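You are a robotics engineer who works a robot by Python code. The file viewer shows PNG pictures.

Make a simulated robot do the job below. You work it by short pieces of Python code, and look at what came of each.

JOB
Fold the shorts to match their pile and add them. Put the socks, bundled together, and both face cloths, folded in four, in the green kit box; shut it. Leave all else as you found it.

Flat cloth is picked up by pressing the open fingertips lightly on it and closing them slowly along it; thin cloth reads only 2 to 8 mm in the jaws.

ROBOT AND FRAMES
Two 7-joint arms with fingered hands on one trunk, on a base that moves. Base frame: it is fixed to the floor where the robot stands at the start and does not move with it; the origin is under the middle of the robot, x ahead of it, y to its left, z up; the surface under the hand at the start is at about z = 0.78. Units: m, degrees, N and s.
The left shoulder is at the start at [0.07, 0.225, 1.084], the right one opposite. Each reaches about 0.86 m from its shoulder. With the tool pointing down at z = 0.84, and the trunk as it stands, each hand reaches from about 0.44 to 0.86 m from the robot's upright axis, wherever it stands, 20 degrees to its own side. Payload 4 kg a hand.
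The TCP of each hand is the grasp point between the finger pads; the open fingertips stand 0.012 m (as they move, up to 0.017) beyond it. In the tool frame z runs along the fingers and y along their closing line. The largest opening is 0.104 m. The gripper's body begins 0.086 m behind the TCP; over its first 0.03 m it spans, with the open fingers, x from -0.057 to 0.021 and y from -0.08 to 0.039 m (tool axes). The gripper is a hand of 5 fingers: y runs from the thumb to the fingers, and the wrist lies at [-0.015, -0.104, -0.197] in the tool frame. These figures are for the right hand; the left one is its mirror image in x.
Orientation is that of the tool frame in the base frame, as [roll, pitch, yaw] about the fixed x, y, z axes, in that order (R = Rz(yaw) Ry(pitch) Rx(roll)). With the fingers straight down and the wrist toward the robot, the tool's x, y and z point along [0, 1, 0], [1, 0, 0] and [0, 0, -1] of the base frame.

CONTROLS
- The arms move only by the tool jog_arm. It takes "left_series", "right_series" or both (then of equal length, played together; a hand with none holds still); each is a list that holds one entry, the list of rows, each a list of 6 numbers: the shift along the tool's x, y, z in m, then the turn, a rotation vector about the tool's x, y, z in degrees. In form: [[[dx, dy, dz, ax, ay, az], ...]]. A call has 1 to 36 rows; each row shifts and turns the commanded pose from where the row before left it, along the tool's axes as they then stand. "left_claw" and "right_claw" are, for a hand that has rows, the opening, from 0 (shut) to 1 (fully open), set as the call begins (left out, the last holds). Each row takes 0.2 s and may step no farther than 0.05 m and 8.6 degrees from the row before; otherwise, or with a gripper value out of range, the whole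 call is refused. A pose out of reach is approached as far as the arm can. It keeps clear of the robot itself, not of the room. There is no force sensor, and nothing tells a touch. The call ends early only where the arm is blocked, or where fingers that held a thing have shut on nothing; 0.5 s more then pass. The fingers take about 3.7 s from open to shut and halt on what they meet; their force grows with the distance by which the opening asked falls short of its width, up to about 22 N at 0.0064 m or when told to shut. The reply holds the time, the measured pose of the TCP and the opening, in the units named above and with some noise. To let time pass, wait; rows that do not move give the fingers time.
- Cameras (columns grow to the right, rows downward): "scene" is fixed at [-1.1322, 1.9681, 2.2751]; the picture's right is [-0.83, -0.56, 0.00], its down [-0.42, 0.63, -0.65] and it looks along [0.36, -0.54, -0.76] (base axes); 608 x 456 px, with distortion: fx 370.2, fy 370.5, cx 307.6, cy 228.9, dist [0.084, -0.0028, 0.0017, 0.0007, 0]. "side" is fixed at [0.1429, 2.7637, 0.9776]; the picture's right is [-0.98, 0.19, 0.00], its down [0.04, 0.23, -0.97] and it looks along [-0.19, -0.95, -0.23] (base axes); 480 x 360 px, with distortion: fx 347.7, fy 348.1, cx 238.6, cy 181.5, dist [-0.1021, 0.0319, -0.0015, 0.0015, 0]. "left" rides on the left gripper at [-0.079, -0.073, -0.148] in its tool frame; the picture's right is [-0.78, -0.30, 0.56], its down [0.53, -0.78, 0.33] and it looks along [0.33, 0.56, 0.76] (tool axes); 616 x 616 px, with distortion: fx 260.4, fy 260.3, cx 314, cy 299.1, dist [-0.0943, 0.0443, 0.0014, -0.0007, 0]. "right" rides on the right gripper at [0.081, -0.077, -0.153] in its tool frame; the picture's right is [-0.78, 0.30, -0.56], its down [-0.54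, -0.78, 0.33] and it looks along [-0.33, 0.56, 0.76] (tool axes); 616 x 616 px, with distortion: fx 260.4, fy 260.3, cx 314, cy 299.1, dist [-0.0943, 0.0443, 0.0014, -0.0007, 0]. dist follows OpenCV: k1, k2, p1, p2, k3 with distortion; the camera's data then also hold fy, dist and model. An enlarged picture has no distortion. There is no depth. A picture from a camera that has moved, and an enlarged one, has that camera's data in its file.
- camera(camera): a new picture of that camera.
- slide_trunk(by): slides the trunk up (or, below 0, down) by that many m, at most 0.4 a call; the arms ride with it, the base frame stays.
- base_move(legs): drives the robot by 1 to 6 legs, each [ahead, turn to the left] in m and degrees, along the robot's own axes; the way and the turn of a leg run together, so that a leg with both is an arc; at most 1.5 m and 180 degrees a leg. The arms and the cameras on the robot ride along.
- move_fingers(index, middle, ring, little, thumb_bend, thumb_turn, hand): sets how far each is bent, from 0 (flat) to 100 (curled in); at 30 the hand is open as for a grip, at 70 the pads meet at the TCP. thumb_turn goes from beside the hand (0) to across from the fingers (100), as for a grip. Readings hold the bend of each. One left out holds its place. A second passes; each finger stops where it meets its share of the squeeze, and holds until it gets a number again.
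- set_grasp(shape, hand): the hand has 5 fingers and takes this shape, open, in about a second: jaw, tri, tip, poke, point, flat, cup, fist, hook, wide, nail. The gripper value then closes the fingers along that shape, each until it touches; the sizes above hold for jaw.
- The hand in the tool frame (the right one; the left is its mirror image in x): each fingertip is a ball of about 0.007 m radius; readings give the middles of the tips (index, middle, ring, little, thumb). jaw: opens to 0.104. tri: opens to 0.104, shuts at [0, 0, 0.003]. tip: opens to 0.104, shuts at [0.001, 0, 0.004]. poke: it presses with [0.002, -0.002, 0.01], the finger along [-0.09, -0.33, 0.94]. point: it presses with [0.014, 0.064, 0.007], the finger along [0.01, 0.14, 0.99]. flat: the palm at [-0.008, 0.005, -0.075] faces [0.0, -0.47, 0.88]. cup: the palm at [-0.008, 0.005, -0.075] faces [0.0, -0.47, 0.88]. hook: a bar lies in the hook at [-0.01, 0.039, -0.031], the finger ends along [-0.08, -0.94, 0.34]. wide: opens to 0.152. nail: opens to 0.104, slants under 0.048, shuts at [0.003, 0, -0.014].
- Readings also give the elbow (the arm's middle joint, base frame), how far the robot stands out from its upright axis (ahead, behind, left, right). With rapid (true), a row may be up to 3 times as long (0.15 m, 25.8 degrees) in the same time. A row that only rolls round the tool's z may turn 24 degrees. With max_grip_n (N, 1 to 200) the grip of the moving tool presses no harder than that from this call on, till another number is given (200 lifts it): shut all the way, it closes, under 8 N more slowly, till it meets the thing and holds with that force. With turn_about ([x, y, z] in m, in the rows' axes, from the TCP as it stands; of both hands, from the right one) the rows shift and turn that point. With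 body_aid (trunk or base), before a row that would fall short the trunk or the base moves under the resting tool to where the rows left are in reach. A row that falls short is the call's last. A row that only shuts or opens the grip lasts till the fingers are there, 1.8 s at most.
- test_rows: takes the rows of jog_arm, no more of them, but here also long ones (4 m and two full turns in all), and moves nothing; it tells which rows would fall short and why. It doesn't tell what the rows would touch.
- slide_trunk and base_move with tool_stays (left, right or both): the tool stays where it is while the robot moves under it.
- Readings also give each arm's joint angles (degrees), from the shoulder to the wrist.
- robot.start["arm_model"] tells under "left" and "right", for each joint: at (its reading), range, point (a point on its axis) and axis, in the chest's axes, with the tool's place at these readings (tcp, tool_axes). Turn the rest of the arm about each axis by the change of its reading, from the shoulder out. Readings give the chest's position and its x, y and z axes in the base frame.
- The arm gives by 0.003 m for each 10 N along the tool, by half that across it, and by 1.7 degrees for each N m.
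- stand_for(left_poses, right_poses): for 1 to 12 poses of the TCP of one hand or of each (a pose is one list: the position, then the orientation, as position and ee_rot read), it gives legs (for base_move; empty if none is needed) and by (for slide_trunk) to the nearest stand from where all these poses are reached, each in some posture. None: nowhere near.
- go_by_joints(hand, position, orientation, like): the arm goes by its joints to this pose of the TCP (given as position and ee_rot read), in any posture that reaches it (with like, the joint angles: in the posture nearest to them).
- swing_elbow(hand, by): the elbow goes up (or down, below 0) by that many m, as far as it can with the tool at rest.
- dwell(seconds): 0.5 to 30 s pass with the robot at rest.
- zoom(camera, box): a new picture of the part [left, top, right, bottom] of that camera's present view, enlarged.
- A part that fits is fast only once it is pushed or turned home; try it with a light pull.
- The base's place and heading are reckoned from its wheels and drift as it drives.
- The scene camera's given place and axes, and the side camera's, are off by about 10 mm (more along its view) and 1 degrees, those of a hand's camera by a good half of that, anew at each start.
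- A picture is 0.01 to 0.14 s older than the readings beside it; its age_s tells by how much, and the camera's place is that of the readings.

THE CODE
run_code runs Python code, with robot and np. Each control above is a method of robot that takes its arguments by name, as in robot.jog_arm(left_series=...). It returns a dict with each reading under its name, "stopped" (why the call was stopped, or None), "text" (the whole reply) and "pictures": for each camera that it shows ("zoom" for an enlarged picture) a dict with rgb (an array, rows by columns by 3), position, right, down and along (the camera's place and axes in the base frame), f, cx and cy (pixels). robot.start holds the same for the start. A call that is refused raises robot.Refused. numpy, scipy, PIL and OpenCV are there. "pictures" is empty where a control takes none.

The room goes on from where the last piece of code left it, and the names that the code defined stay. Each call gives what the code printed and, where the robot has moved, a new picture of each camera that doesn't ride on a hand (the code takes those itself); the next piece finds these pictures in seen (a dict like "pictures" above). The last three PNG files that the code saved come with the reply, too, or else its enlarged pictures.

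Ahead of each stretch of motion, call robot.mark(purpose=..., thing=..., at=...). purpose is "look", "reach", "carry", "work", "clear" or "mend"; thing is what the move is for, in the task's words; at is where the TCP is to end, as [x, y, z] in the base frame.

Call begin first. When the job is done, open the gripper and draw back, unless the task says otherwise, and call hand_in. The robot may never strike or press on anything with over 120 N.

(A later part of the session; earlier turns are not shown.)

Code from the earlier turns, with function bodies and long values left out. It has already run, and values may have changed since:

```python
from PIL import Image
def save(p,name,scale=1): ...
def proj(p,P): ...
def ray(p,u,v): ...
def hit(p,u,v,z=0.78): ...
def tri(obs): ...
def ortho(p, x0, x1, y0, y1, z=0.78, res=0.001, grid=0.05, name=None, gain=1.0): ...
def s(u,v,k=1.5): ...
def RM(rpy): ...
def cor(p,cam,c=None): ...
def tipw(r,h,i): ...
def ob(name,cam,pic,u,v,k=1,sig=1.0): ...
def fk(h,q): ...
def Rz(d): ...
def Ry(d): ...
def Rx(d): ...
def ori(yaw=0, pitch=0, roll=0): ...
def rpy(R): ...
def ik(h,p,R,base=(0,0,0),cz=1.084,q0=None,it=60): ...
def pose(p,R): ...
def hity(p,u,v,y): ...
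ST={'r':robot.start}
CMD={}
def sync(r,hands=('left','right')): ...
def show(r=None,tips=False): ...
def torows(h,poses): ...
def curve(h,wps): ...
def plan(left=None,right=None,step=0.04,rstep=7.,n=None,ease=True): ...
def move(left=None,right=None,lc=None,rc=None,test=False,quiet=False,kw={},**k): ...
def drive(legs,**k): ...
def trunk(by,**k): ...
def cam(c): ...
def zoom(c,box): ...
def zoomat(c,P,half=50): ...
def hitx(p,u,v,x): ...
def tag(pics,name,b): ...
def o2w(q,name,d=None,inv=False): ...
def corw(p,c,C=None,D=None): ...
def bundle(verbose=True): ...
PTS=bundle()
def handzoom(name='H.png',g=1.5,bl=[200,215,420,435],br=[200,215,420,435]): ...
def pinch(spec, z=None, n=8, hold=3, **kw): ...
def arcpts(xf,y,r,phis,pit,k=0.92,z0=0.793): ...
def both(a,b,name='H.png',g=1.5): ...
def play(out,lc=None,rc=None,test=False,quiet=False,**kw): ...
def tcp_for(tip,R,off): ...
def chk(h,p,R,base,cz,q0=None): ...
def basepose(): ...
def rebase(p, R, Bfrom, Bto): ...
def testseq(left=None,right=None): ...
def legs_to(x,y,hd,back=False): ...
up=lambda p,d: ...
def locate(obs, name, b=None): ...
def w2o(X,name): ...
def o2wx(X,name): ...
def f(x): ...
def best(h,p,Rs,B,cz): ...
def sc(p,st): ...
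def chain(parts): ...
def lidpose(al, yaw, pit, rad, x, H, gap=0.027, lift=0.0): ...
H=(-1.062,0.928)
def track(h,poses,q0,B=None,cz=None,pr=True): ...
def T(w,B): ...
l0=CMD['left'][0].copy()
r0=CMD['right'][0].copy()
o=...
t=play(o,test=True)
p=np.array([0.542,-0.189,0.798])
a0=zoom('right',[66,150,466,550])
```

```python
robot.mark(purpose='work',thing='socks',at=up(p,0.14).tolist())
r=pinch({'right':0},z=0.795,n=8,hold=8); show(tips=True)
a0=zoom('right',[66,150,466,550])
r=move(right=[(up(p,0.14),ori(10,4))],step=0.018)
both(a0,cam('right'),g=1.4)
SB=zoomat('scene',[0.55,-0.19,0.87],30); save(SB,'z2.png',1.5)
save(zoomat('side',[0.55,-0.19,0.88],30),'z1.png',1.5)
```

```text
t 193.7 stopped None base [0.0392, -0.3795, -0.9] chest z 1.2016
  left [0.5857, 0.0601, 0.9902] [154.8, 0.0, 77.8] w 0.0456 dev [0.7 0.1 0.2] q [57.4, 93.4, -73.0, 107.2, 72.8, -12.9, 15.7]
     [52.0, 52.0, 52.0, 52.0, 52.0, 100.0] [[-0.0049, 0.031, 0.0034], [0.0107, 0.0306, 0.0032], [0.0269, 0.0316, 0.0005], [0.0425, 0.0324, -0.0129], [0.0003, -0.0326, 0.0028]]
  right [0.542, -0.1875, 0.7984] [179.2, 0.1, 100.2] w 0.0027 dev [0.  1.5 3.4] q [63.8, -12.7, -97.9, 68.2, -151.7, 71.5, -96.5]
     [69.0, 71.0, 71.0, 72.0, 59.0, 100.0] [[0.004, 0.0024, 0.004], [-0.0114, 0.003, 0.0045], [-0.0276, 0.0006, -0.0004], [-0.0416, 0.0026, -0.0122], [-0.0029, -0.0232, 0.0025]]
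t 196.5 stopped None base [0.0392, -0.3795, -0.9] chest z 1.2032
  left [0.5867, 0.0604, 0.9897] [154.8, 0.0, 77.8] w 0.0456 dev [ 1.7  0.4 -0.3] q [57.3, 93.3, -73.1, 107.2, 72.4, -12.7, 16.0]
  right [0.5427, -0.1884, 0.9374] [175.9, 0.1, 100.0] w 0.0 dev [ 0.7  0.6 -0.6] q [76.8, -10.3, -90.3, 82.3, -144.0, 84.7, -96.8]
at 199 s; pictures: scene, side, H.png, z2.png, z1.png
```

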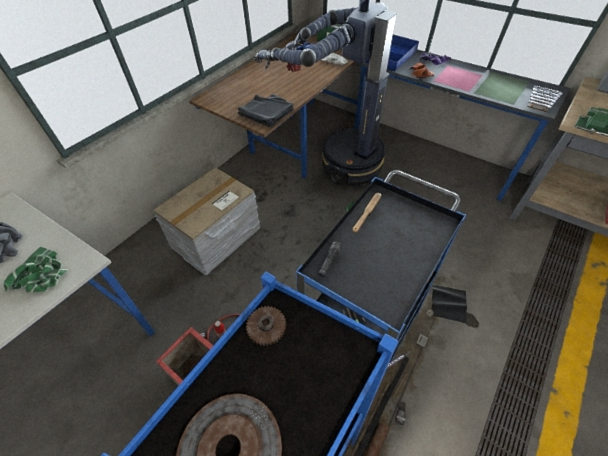

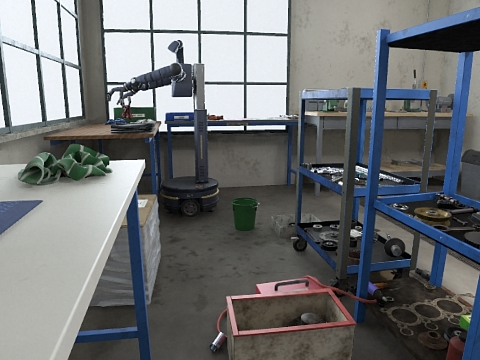

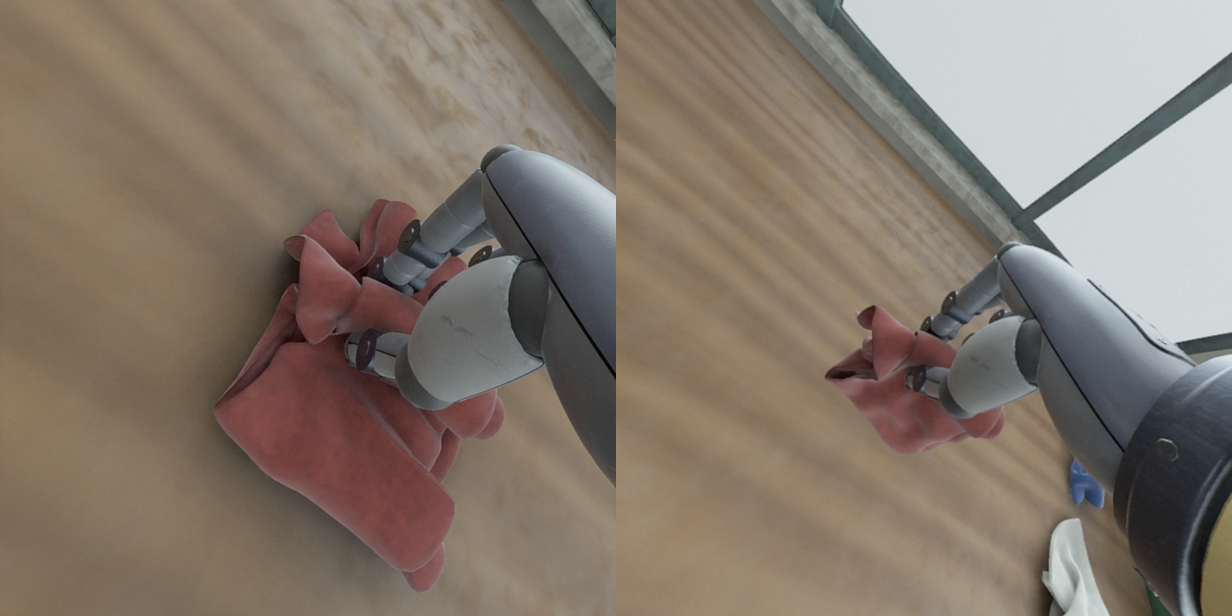

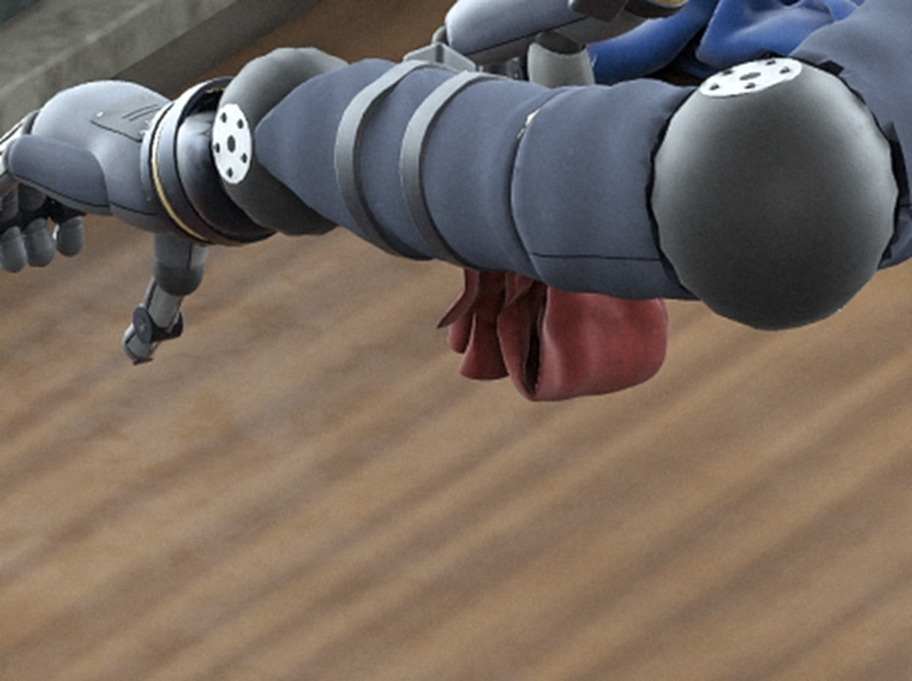

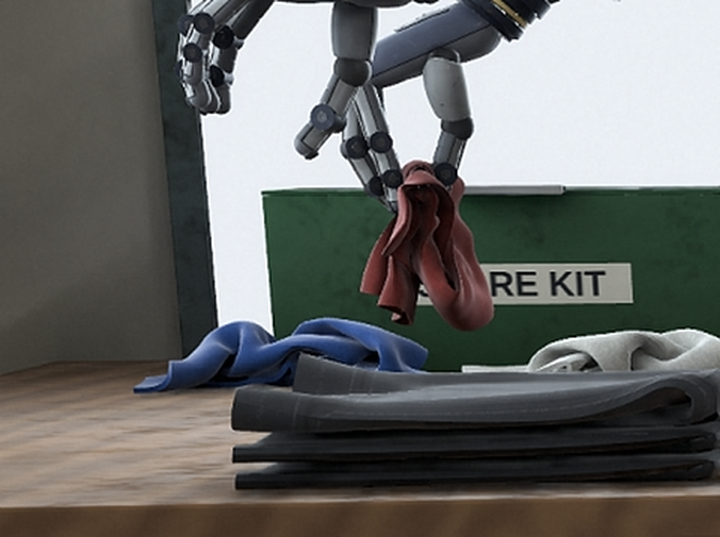

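```python
Bn=basepose(); Bb=(0.13,-0.381,-55)
pl,Rl=rebase([0.545,-0.70,1.0],ori(-78,42),Bb,Bn); pr,Rr=rebase([0.235,-0.975,1.08],ori(-45,15),Bb,Bn)
wl=[([0.58,-0.03,0.995],ori(-15,30)),(pl,Rl)]; wr=[([0.575,-0.36,1.01],ori(10,9)),(pr,Rr)]
t=move(left=wl,right=wr,test=True)
seq=[lidpose(0,-80,62,0.31,0.54,H,gap=.03),lidpose(0,-80,62,0.258,0.54,H,gap=.03)]+[lidpose(a,-80,62-0.1*a,0.24,0.54,H,gap=.03) for a in (15,30,45,60,75,90,100)]
print(testseq(left=[(np.array(wl[0][0]),wl[0][1]),(pl,Rl)]+T(seq,Bb)))
seq=[([0.50,-0.93,1.08],ori(-15,10)),([0.55,-0.94,0.92],ori(-10,8)),([0.49,-0.94,0.82],ori(-10,15))]
print(testseq(right=[(np.array(wr[0][0]),wr[0][1]),(pr,Rr)]+T(seq,Bb)))
seq=[([0.50,-0.93,1.08],ori(-15,10)),([0.68,-0.94,1.05],ori(-15,8)),([0.68,-0.94,0.9],ori(-15,8)),([0.62,-0.94,0.82],ori(-15,15))]
print(testseq(right=[(np.array(wr[0][0]),wr[0][1]),(pr,Rr)]+T(seq,Bb)))
```

```text
every row is in reach
left fingertips at the last pose, as now bent (base frame): [[0.562, -0.248, 1.017], [0.57, -0.233, 1.017], [0.574, -0.218, 1.019], [0.573, -0.201, 1.031], [0.522, -0.224, 0.976]]
right fingertips at the last pose, as now bent (base frame): [[0.582, -0.64, 1.076], [0.585, -0.652, 1.076], [0.587, -0.673, 1.079], [0.585, -0.687, 1.092], [0.559, -0.65, 1.07]]
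left hand would fall short: row 2, 4, 5, 6, 7, 8, 9, 10, 11 (row 2: the arm would meet the other arm; short by 0.017 m and 1.0 degrees; another posture of the arm reaches the last pose; with body_aid the robot looks for a place from which the rows are in reach)
right hand would fall short: row 4, 5 (row 4: joint 7 at its end (1 is at the shoulder); short by 0.026 m and 1.0 degrees; another posture of the arm reaches the last pose; with body_aid the robot looks for a place from which the rows are in reach)
right hand would fall short: row 4, 5, 6 (row 4: joint 7 at its end (1 is at the shoulder); short by 0.083 m and 0.0 degrees; another posture of the arm reaches the last pose; with body_aid the robot looks for a place from which the rows are in reach)
at 205 s; pictures: scene, side
```

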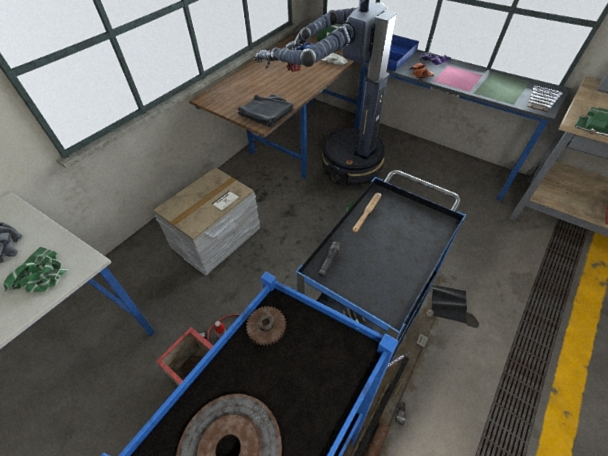

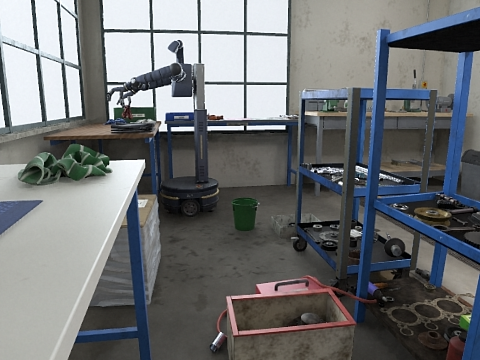

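```python
seqL=[lidpose(0,-80,62,0.31,0.54,H,gap=.03),lidpose(0,-80,62,0.258,0.54,H,gap=.03)]+[lidpose(a,-80,62-0.1*a,0.24,0.54,H,gap=.03) for a in (15,30,45,60,75,90,100)]
A=[(np.array(wl[0][0]),wl[0][1]),(pl,Rl)]; Bq=[(np.array(wr[0][0]),wr[0][1]),(pr,Rr)]
print(testseq(left=A+T(seqL,Bb),right=Bq+[(pr,Rr)]*len(seqL)))
pk=rebase([0.72,-0.55,1.05],ori(-50,30),Bb,Bn)
for yw in (-25,-35,-45):
  for xe in (0.48,0.58):
    seq=[([xe,-0.93,1.08],ori(yw,10)),([xe+0.05,-0.97,0.92],ori(yw,8)),([xe,-0.94,0.82],ori(yw,15))]
    print(yw,xe,testseq(left=A+[pk]*3,right=Bq+T(seq,Bb))[:150])
```

```text
every row is in reach
-25 0.48 every row is in reach
-25 0.58 right hand would fall short: row 4 (row 4: joint 7 at its end (1 is at the shoulder); short by 0.017 m and 0.0 degrees; another posture of the arm rea
-35 0.48 every row is in reach
-35 0.58 every row is in reach
-45 0.48 every row is in reach
-45 0.58 every row is in reach
at 211 s; pictures: scene, side
```

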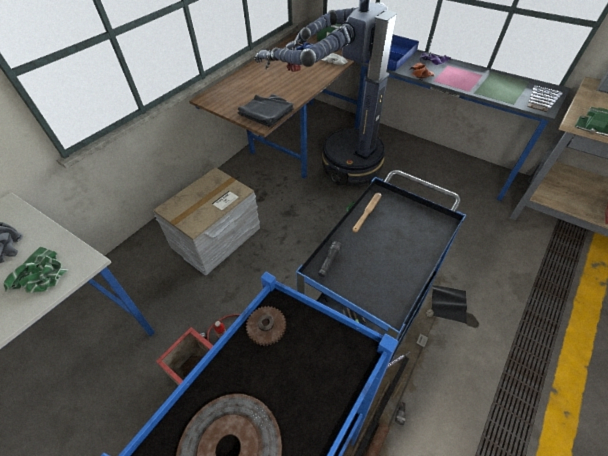

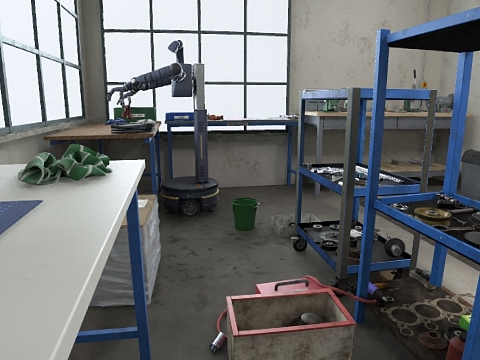

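```python
robot.mark(purpose='carry',thing='socks',at=[0.235,-0.975,1.08])
r=move(left=wl,right=wr,step=0.035); print(r['left_elbow'],r['right_elbow'],r['stands out'])
if r['right_elbow'][2]>1.02 and r['left_elbow'][2]>1.0:
    r=drive([[0.09,0],[0,-54]])
LC=cam('left');RC=cam('right'); both(LC,RC,g=1.3)
```

```text
t 215.3 stopped None base [0.0391, -0.3795, -0.9] chest z 1.202
  left [0.542, -0.2336, 0.9995] [138.2, 0.2, 65.5] w 0.0456 dev [ 1.7 -0.4 -0.5] q [54.9, 70.0, -81.2, 136.3, -18.0, -43.4, 90.1]
  right [0.5801, -0.6458, 1.0799] [165.4, 0.1, 99.0] w 0.0 dev [ 1.3  0.1 -0.1] q [84.5, 69.8, -75.3, 122.8, -123.6, 61.9, -130.5]
[0.228, 0.145, 1.129] [0.228, -0.912, 1.195] [0.58, 0.27, 0.59, 0.6]
t 223.9 stopped None base [0.1279, -0.3815, -54.9] chest z 1.202
  left [0.5462, -0.7001, 0.9994] [138.2, 0.2, 12.0] w 0.0456 dev [0. 0. 0.] q [54.8, 70.1, -81.1, 136.4, -18.0, -43.4, 90.1]
  right [0.2378, -0.9761, 1.0796] [165.0, -0.1, 45.0] w 0.0 dev [0. 0. 0.] q [84.3, 69.8, -75.3, 123.0, -124.3, 61.9, -129.7]
at 225 s; pictures: scene, side, H.png
```

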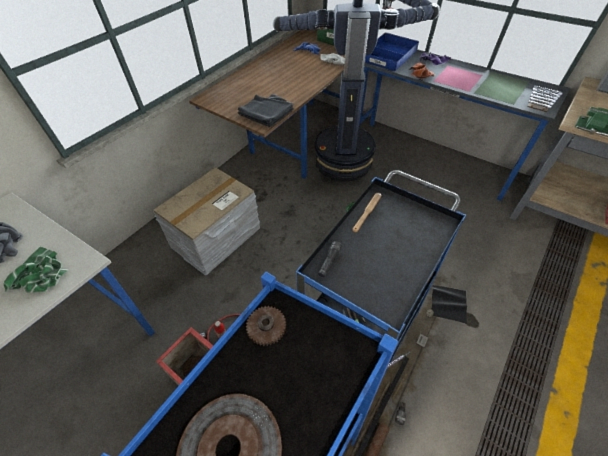

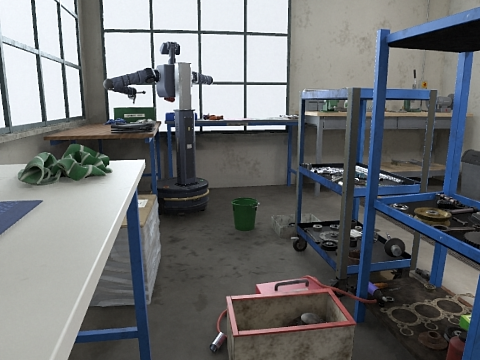

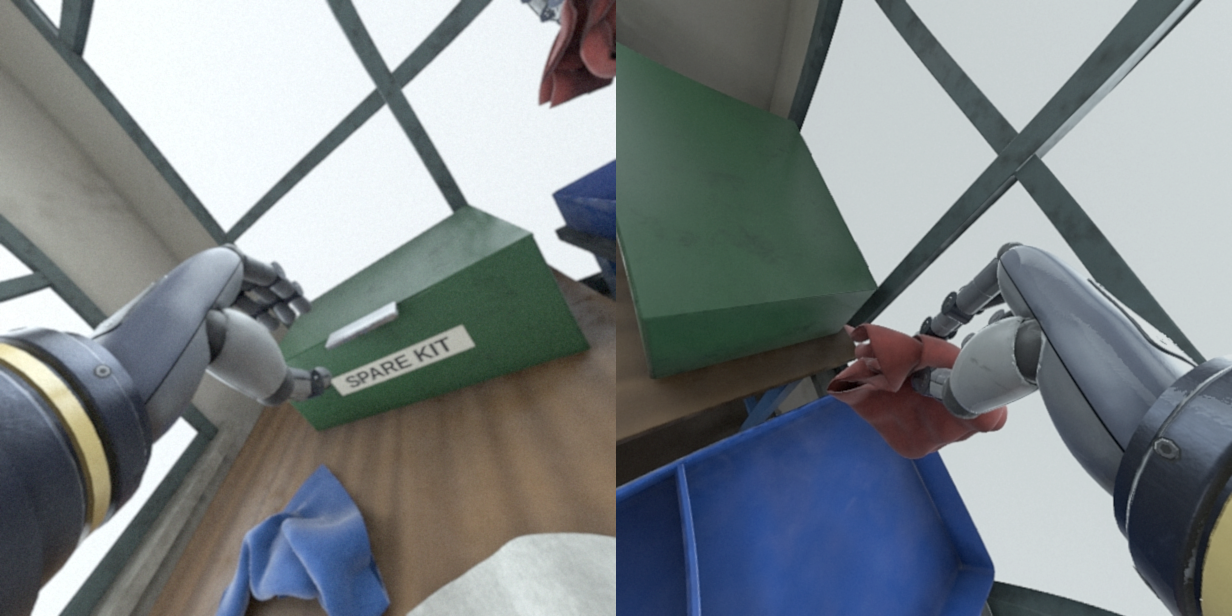

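```python
ZC=zoom('left',[300,270,420,390]); save(ZC,'z1.png',1.5)
locate([('left',LC,531,233,PTS['boxTFR']),('left',LC,470,206,PTS['boxTBR']),('left',LC,588,348,PTS['boxBFR']),('left',LC,318,431,PTS['boxBFL']),('left',LC,341,396,PTS['labBL']),('left',LC,475,346,PTS['labBR']),
        ('right',RC,643-616,317,PTS['boxTFR']),('right',RC,877-616,289,PTS['boxTBR']),('right',RC,654-616,378,PTS['boxBFR'])],'sC')
for n in ['boxTFL','boxTFR','boxTBR','tabL','tabR','boxBFR']: print(n,w2o(PTS[n],'sC'),proj(cor(ZC,'left'),w2o(PTS[n],'sC'))*1.5)
print(tri([(cor(LC,'left'),531,233),(cor(RC,'right'),27,317)]),tri([(cor(LC,'left'),470,206),(cor(RC,'right'),261,289)]))
print('back far corner',hit(cor(RC,'right'),797-616,122,0.93))
save(zoomat('side',[0.53,-0.8,0.93],30),'z2.png',2)
```

```text
drift [-0.0226  0.0199] -2.47049841301882 res [ 3.6 -0.  -0.9 -0.4 -0.3  0.4 -0.5 -0.6  1.7 -0.6 -0.7 -0.4 -1.   1.5 -1.5 -1.1  2.8 -2.1]
boxTFL [ 0.7656 -0.8274  0.9293] [-285.1128  781.3531]
boxTFR [ 0.3645 -0.8414  0.932 ] [1855.1138 -302.4071]
boxTBR [ 0.3771 -1.0867  0.9291] [1321.5026 -510.5055]
tabL [ 0.6169 -0.807   0.9314] [199.5605 597.5005]
tabR [ 0.5151 -0.8108  0.9299] [737.1373 349.7904]
boxBFR [ 0.3685 -0.8449  0.7791] [2273.6096  611.1485]
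(array([ 0.3662, -0.8422,  0.9329]), [0.9709458212696618, 0.9713770818813212]) (array([ 0.376 , -1.0904,  0.9268]), [0.10391647834823046, 0.1119443108376225])
back far corner [ 0.7813 -1.0788  0.93  ]
at 226 s; pictures: z1.png, z2.png
```

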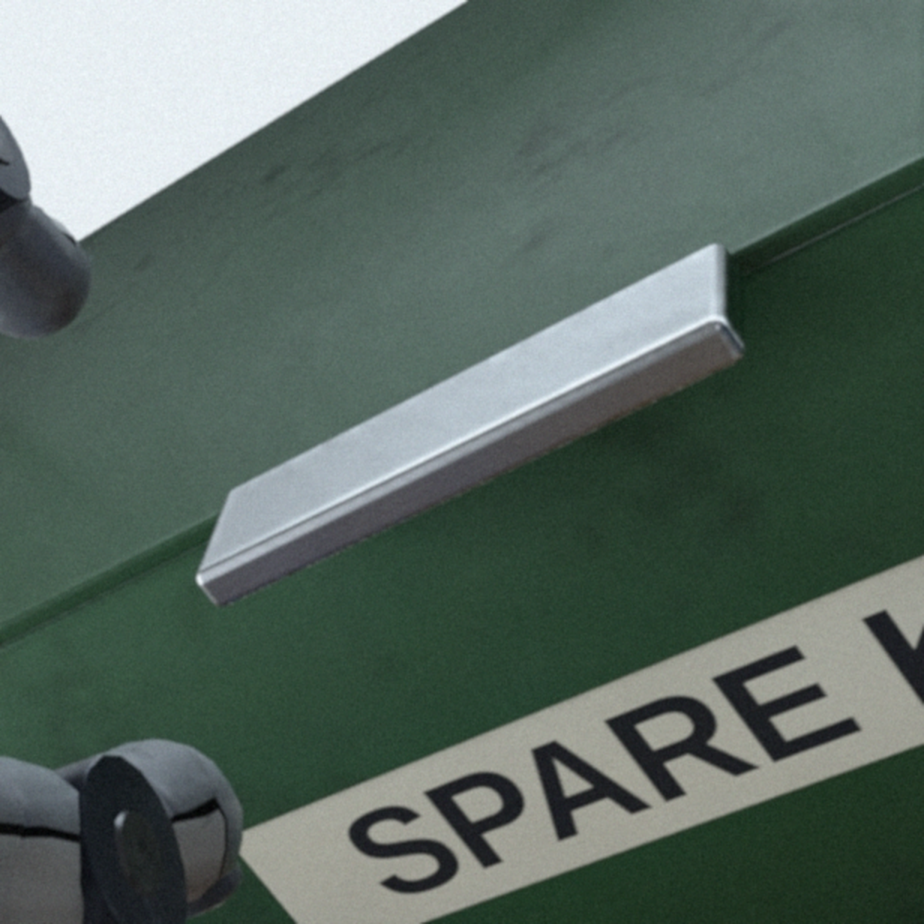

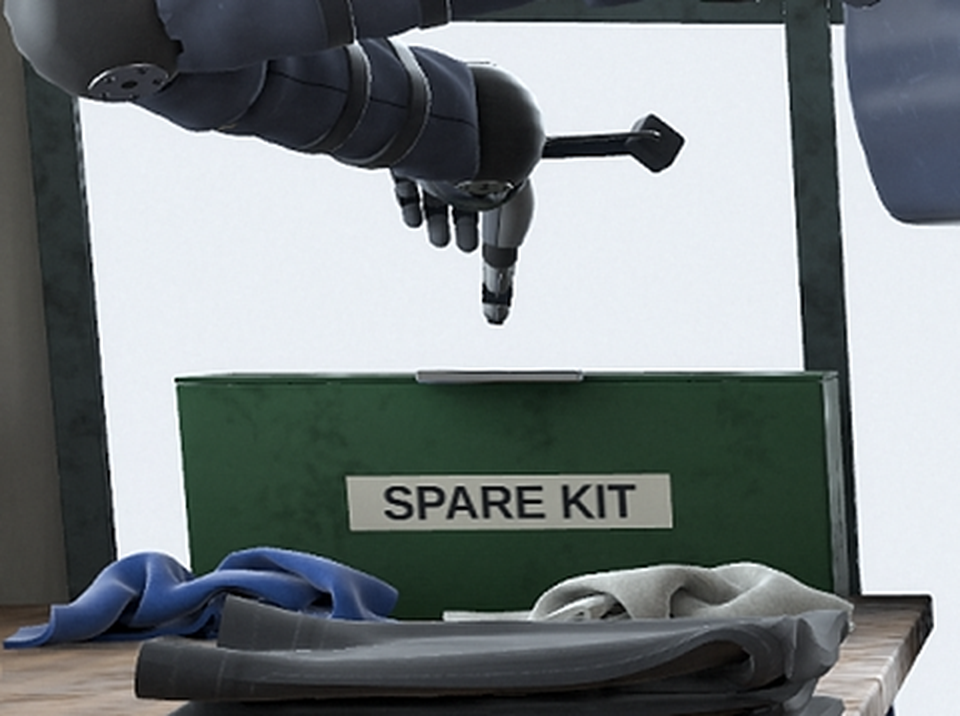

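```python
BOX=dict(H=np.array([0.578,-1.083,0.930]),yaw=92.3)
def lidpose2(al,yaw,pit,rad,side=0.0,off=-0.010,gap=0.0326):
    a=np.radians(al); f=np.array([np.cos(np.radians(BOX['yaw'])),np.sin(np.radians(BOX['yaw'])),0]); e=np.array([f[1],-f[0],0])
    u=f*np.cos(a)+np.array([0,0,np.sin(a)]); n=-f*np.sin(a)+np.array([0,0,np.cos(a)])
    tip=BOX['H']+e*side+u*rad+n*off; R=ori(yaw,pit)
    return tip-R@np.array([0,-gap,0.003]),R
w=[lidpose2(0,-80,58,0.325,-0.01,off=0.0),lidpose2(0,-80,62,0.295,-0.01,off=-0.015),lidpose2(0,-80,62,0.261,-0.01,off=-0.015)]
t=move(left=w,test=True,step=0.015)
if 'every row is in reach' in t:
    robot.mark(purpose='reach',thing='lid of the green kit box',at=w[-1][0].tolist())
    r=move(left=w,step=0.015,quiet=True); show(tips=True)
    save(zoom('left',[220,230,440,450]),'z1.png',1.2)
    save(zoomat('side',[0.53,-0.8,0.93],30),'z2.png',2)
```

```text
every row is in reach
left fingertips at the last pose, as now bent (base frame): [[0.557, -0.853, 0.97], [0.574, -0.85, 0.971], [0.589, -0.845, 0.972], [0.602, -0.831, 0.981], [0.557, -0.822, 0.916]]
t 229.2 stopped None base [0.1279, -0.3815, -54.9] chest z 1.2029
  left [0.5598, -0.8347, 0.9455] [118.0, 0.0, 9.8] w 0.0456 dev [0.1 0.4 0.3] q [41.3, 43.9, -73.0, 101.2, -69.5, -36.4, 123.2]
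     [52.0, 52.0, 52.0, 52.0, 52.0, 100.0] [[-0.0049, 0.031, 0.0034], [0.0107, 0.0306, 0.0032], [0.0269, 0.0316, 0.0005], [0.0425, 0.0324, -0.0129], [0.0003, -0.0326, 0.0028]]
  right [0.2377, -0.9762, 1.0797] [165.0, -0.1, 45.0] w 0.0 dev [-0.1 -0.1  0.1] q [84.2, 69.9, -75.3, 123.0, -124.4, 61.8, -129.7]
     [70.0, 70.0, 71.0, 72.0, 62.0, 100.0] [[0.0049, 0.0011, 0.0032], [-0.0062, 0.0046, 0.0059], [-0.0277, 0.0025, 0.0013], [-0.0416, 0.0026, -0.0122], [-0.0057, -0.0219, 0.0035]]
at 229 s; pictures: scene, side, z1.png, z2.png
```

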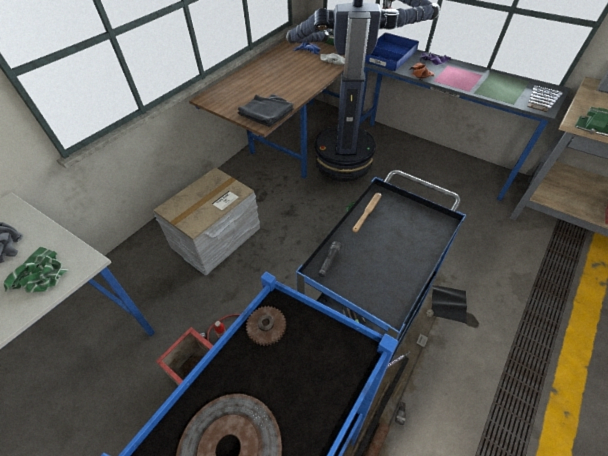

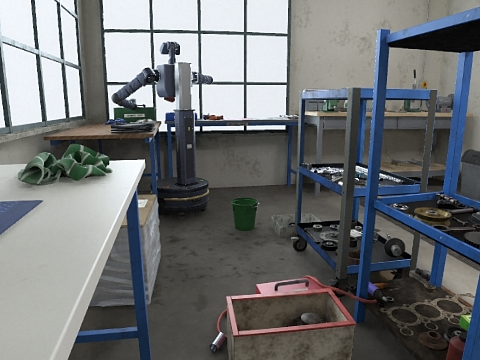

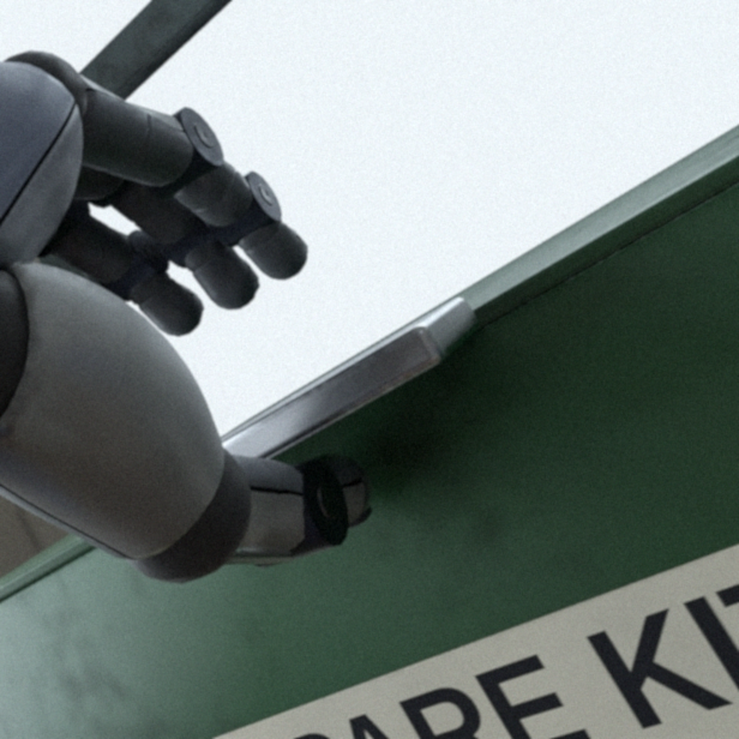

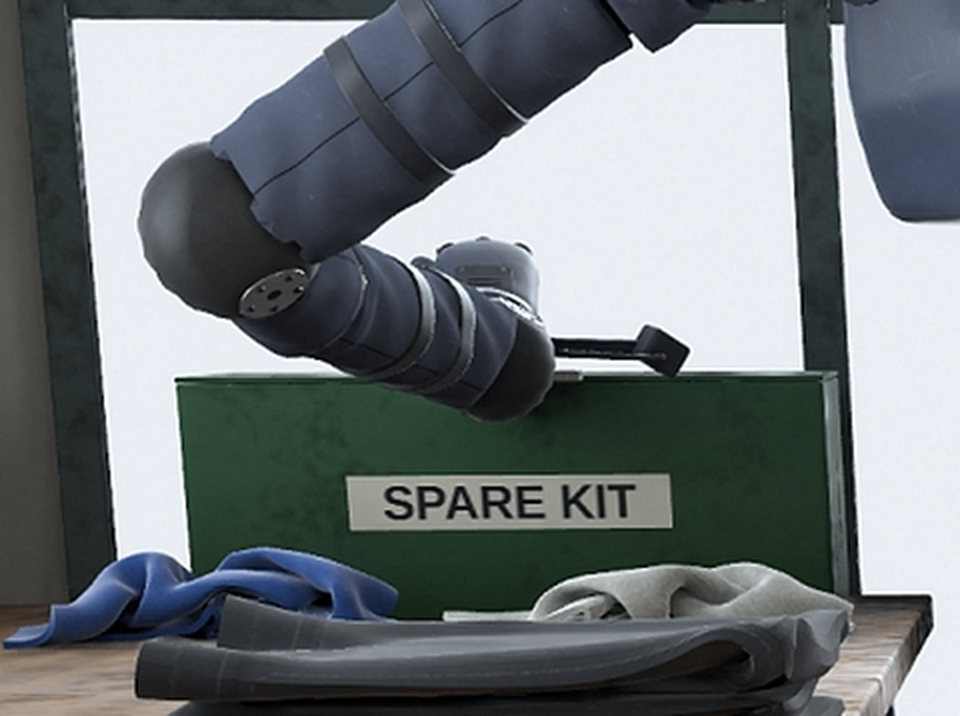

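```python
Zt=zoom('left',[220,230,440,450])
X,e=tri([(cor(Zt,'left'),*s(442,361,1.2)),(cor(ZC,'left'),*s(743,352,1.5))]); print('tab front bottom corner',X,e)
X2,e=tri([(cor(Zt,'left'),*s(461,297,1.2)),(cor(ZC,'left'),*s(720,244,1.5))]); print('tab back top corner',X2,e)
print('thumb',tipw(ST['r'],'left',4))
if X[1]-tipw(ST['r'],'left',4)[1]>0.005:
    w=[lidpose2(2,-80,62,0.260,-0.01,off=-0.012),lidpose2(7,-80,62,0.259,-0.01,off=-0.011)]
    robot.mark(purpose='work',thing='lid of the green kit box',at=w[-1][0].tolist())
    r=move(left=w,step=0.007,quiet=True); show(tips=True)
    save(cam('left'),'L.png',1.2); save(zoomat('side',[0.53,-0.8,0.93],30),'z2.png',2)
```

```text
tab front bottom corner [ 0.5141 -0.8093  0.93  ] [0.30558286944975743, 0.30356675529768234]
tab back top corner [ 0.5143 -0.832   0.9373] [1.137729380965614, 1.2199534102664906]
thumb [ 0.5579 -0.822   0.9154]
t 231.0 stopped None base [0.1278, -0.3815, -54.9] chest z 1.2013
  left [0.5594, -0.836, 0.9808] [118.0, 0.0, 9.8] w 0.0462 dev [-0.4  1.7 -0. ] q [45.3, 45.8, -73.3, 105.9, -60.2, -36.4, 116.3]
     [52.0, 52.0, 52.0, 52.0, 53.0, 100.0] [[-0.0049, 0.031, 0.0034], [0.0107, 0.0306, 0.0032], [0.0269, 0.0316, 0.0005], [0.0425, 0.0324, -0.0129], [0.0003, -0.0326, 0.0028]]
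  right [0.2379, -0.9758, 1.0799] [165.0, -0.1, 45.0] w 0.0 dev [0.1 0.3 0.3] q [84.4, 69.8, -75.2, 123.0, -124.1, 62.0, -129.8]
     [70.0, 70.0, 71.0, 72.0, 62.0, 100.0] [[0.0049, 0.0011, 0.0032], [-0.0062, 0.0046, 0.0059], [-0.0277, 0.0025, 0.0013], [-0.0416, 0.0026, -0.0122], [-0.0057, -0.0219, 0.0035]]
at 231 s; pictures: scene, side, L.png, z2.png
```

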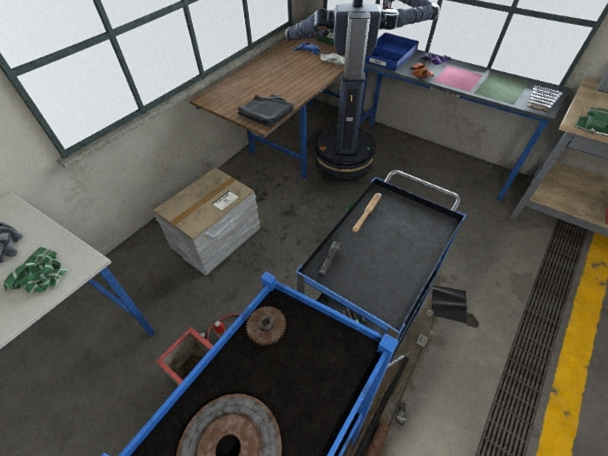

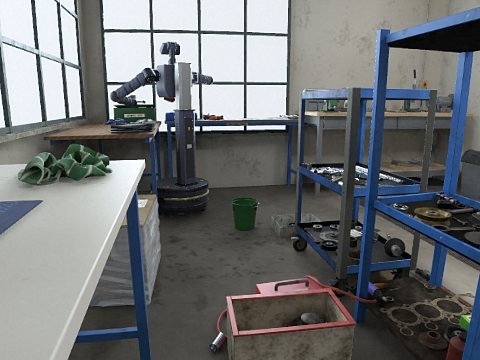

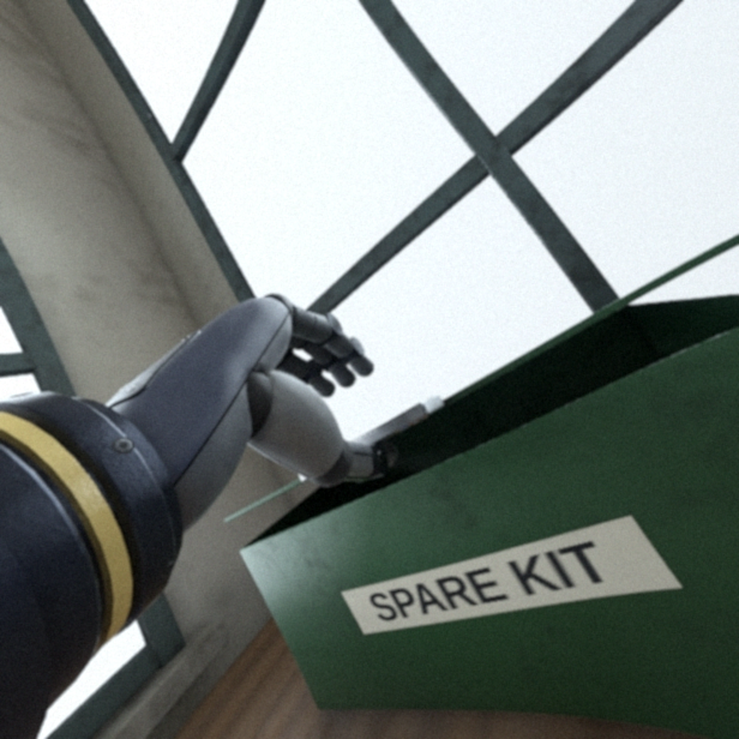

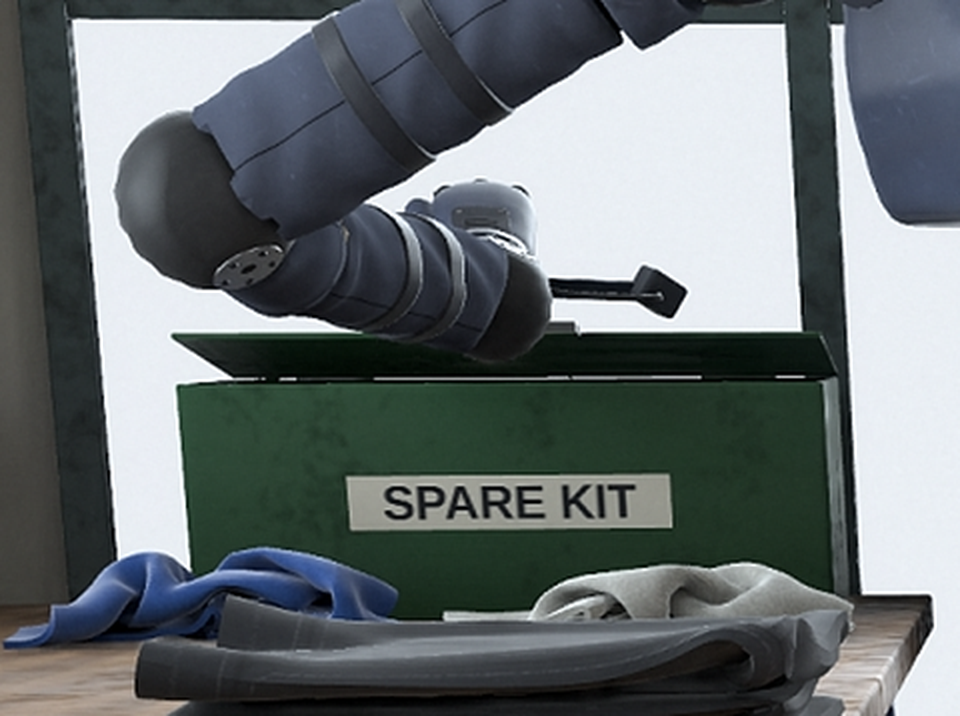

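```python
w=[lidpose2(a,-80,62-0.1*a,0.257-0.00008*a,-0.01,off=-0.011) for a in (20,35,50,65,80,90,96)]
t=move(left=w,test=True,step=0.025)
if 'every row is in reach' in t:
    robot.mark(purpose='work',thing='lid of the green kit box',at=w[-1][0].tolist())
    r=move(left=w,step=0.025,quiet=True); show(tips=True)
    LC=cam('left');RC=cam('right'); both(LC,RC,g=1.3)
    save(zoomat('side',[0.53,-0.9,1.0],45),'z2.png',2); save(zoom('scene',[290,0,400,82]),'z1.png',1.5)
```

```text
every row is in reach
left fingertips at the last pose, as now bent (base frame): [[0.569, -1.138, 1.228], [0.586, -1.135, 1.229], [0.602, -1.13, 1.231], [0.615, -1.118, 1.241], [0.569, -1.098, 1.179]]
t 235.8 stopped None base [0.1278, -0.3815, -54.9] chest z 1.1978
  left [0.5713, -1.1149, 1.207] [127.6, 0.1, 9.8] w 0.0453 dev [-0.4  0.9  0.2] q [96.3, 1.0, -95.7, 37.0, 20.6, -10.6, 77.6]
     [53.0, 52.0, 52.0, 52.0, 53.0, 100.0] [[-0.0063, 0.0283, 0.004], [0.0107, 0.0306, 0.0032], [0.0269, 0.0316, 0.0005], [0.0425, 0.0324, -0.0129], [0.0001, -0.0307, 0.0023]]
  right [0.2378, -0.9761, 1.0797] [165.0, -0.1, 45.0] w 0.0 dev [0.  0.  0.1] q [84.8, 69.7, -75.0, 122.9, -123.6, 62.3, -130.0]
     [70.0, 70.0, 71.0, 72.0, 62.0, 100.0] [[0.0049, 0.0011, 0.0032], [-0.0062, 0.0046, 0.0059], [-0.0277, 0.0025, 0.0013], [-0.0416, 0.0026, -0.0122], [-0.0057, -0.0219, 0.0035]]
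at 236 s; pictures: scene, side, H.png, z2.png, z1.png
```

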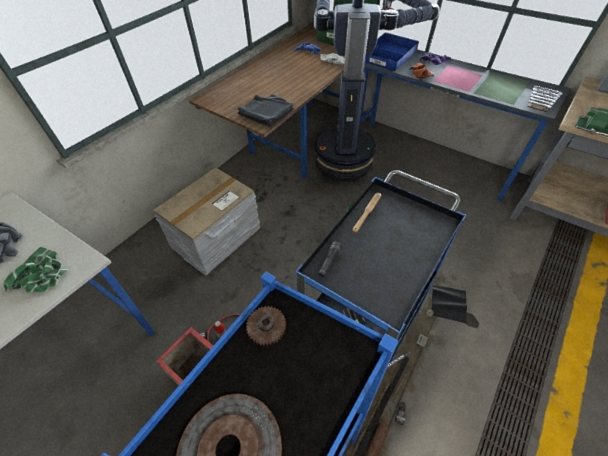

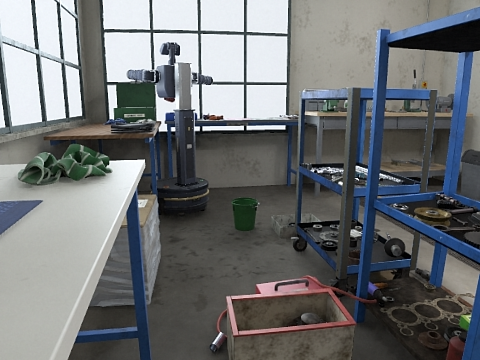

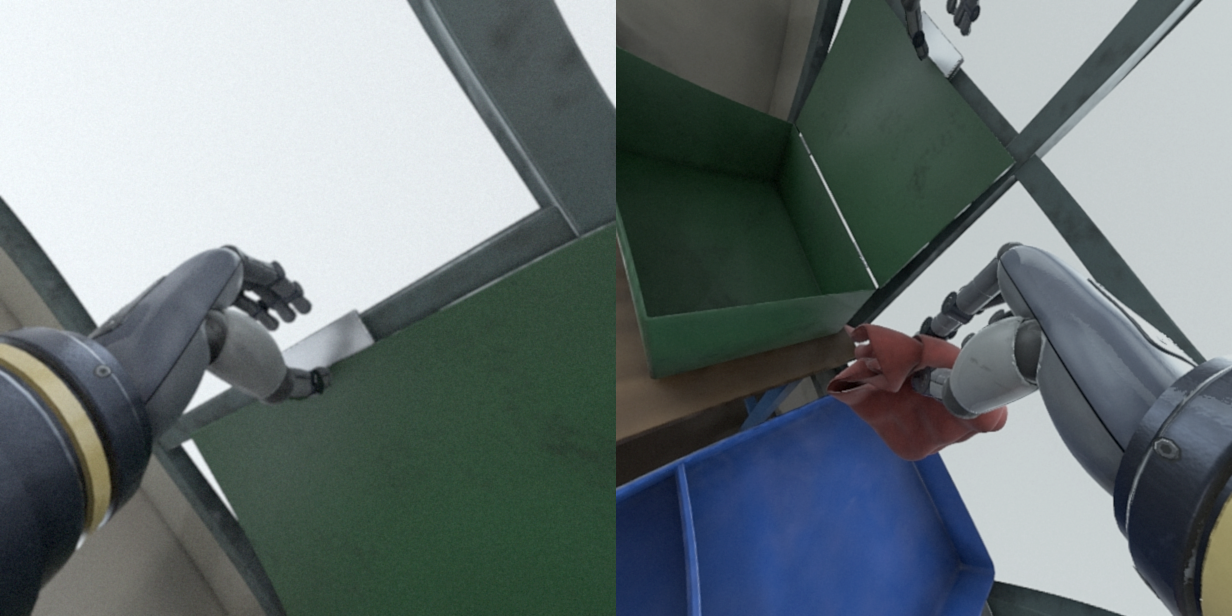

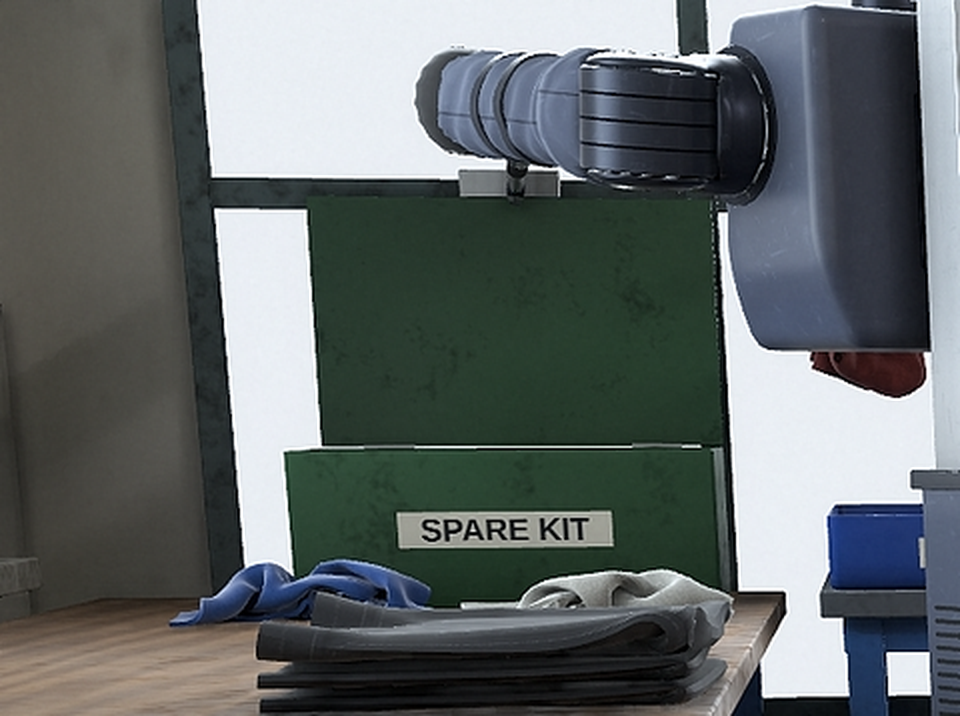

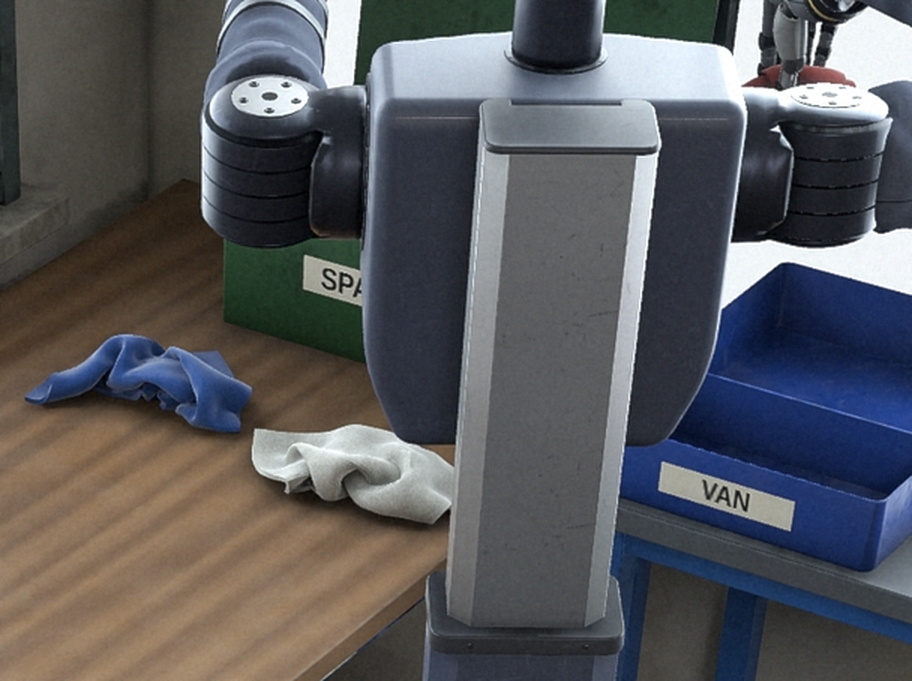

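```python
def boxaxes():
    f=np.array([np.cos(np.radians(BOX['yaw'])),np.sin(np.radians(BOX['yaw'])),0]); return f,np.array([f[1],-f[0],0])
def lidangle(pic,uv,side=-0.201):
    f,e=boxaxes(); d=ray(pic,*uv); o=pic['position']; t=((BOX['H']+e*side-o)@e)/(d@e); X=o+t*d-BOX['H']
    return np.degrees(np.arctan2(X[2],X@f)),np.hypot(X[2],X@f)
print(lidangle(cor(RC,'right'),(1015-616,160)))
robot.mark(purpose='clear',thing='lid of the green kit box',at=(CMD['left'][0]+[0,0.025,0]).tolist())
r=move(left=[(CMD['left'][0]+[-0.001,0.025,0.002],None)],n=3)
RC2=cam('right'); both(cam('left'),RC2,g=1.3)
```

```text
(np.float64(97.80611549491456), np.float64(0.2495810684741014))
t 237.0 stopped None base [0.1279, -0.3816, -54.9] chest z 1.205
  left [0.5703, -1.09, 1.2089] [127.6, 0.1, 9.9] w 0.0462 dev [-0.4  0.8  0.1] q [94.3, 8.4, -90.3, 50.8, 14.3, -17.5, 78.5]
  right [0.2377, -0.9761, 1.0797] [165.0, -0.1, 45.0] w 0.0 dev [-0.1  0.   0.1] q [83.9, 69.9, -75.4, 123.1, -124.7, 61.6, -129.5]
at 238 s; pictures: scene, side, H.png
```

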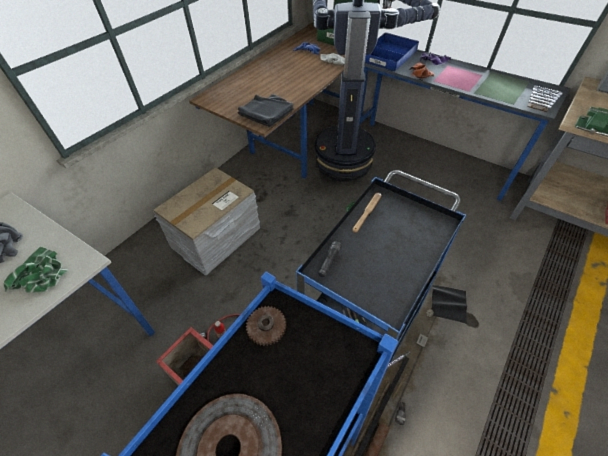

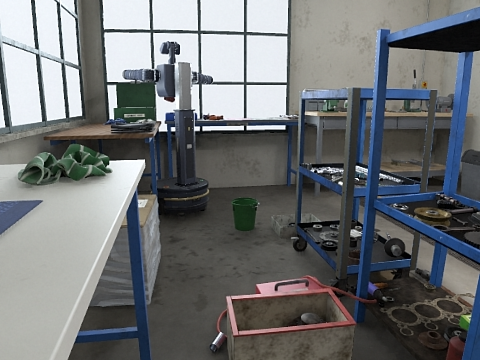

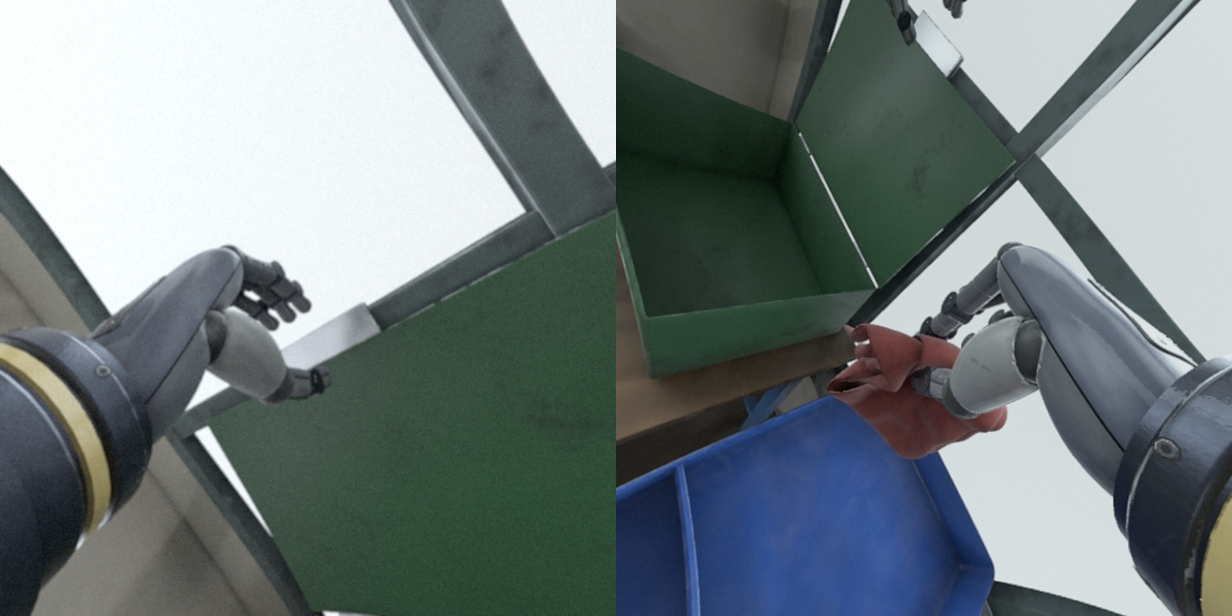

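```python
wl=[([0.59,-0.98,1.205],ori(-76,48)),([0.66,-0.82,1.17],ori(-66,38)),([0.74,-0.68,1.11],ori(-55,25))]
wr=[([0.29,-0.955,1.08],ori(-56,11)),([0.40,-0.935,1.07],ori(-74,5)),([0.462,-0.93,1.02],ori(-85,0))]
wr2=[([0.463,-0.925,0.92],ori(-86,0)),([0.463,-0.935,0.872],ori(-86,-2)),([0.464,-0.972,0.845],ori(-86,-9)),([0.466,-1.003,0.818],ori(-86,-16))]
t=play(chain([dict(left=wl,right=wr),dict(left=[wl[-1]]*4,right=wr2)]),test=True)
if 'every row is in reach' in t:
    robot.mark(purpose='carry',thing='socks',at=wr2[-1][0])
    r=move(left=wl,right=wr,step=0.035)
    LC=cam('left');RC=cam('right'); both(LC,RC,g=1.5)
    save(zoomat('side',[0.53,-0.9,0.95],40),'z2.png',2)
```

```text
every row is in reach
left fingertips at the last pose, as now bent (base frame): [[0.752, -0.707, 1.119], [0.766, -0.698, 1.119], [0.778, -0.687, 1.122], [0.788, -0.676, 1.136], [0.725, -0.658, 1.094]]
right fingertips at the last pose, as now bent (base frame): [[0.471, -1.002, 0.814], [0.46, -1.005, 0.811], [0.438, -1.006, 0.817], [0.424, -1.011, 0.829], [0.458, -0.981, 0.821]]
t 241.9 stopped None base [0.1279, -0.3815, -54.9] chest z 1.2043
  left [0.74, -0.6796, 1.11] [155.1, 0.2, 34.9] w 0.0459 dev [0.  0.4 0. ] q [107.8, 74.1, -102.8, 116.8, 46.1, -50.1, 60.7]
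  right [0.4614, -0.9306, 1.0203] [180.0, -0.1, 5.0] w 0.0 dev [-0.6 -0.6  0.3] q [86.0, 12.6, -81.7, 78.7, -132.6, 98.5, -89.4]
at 242 s; pictures: scene, side, H.png, z2.png
```

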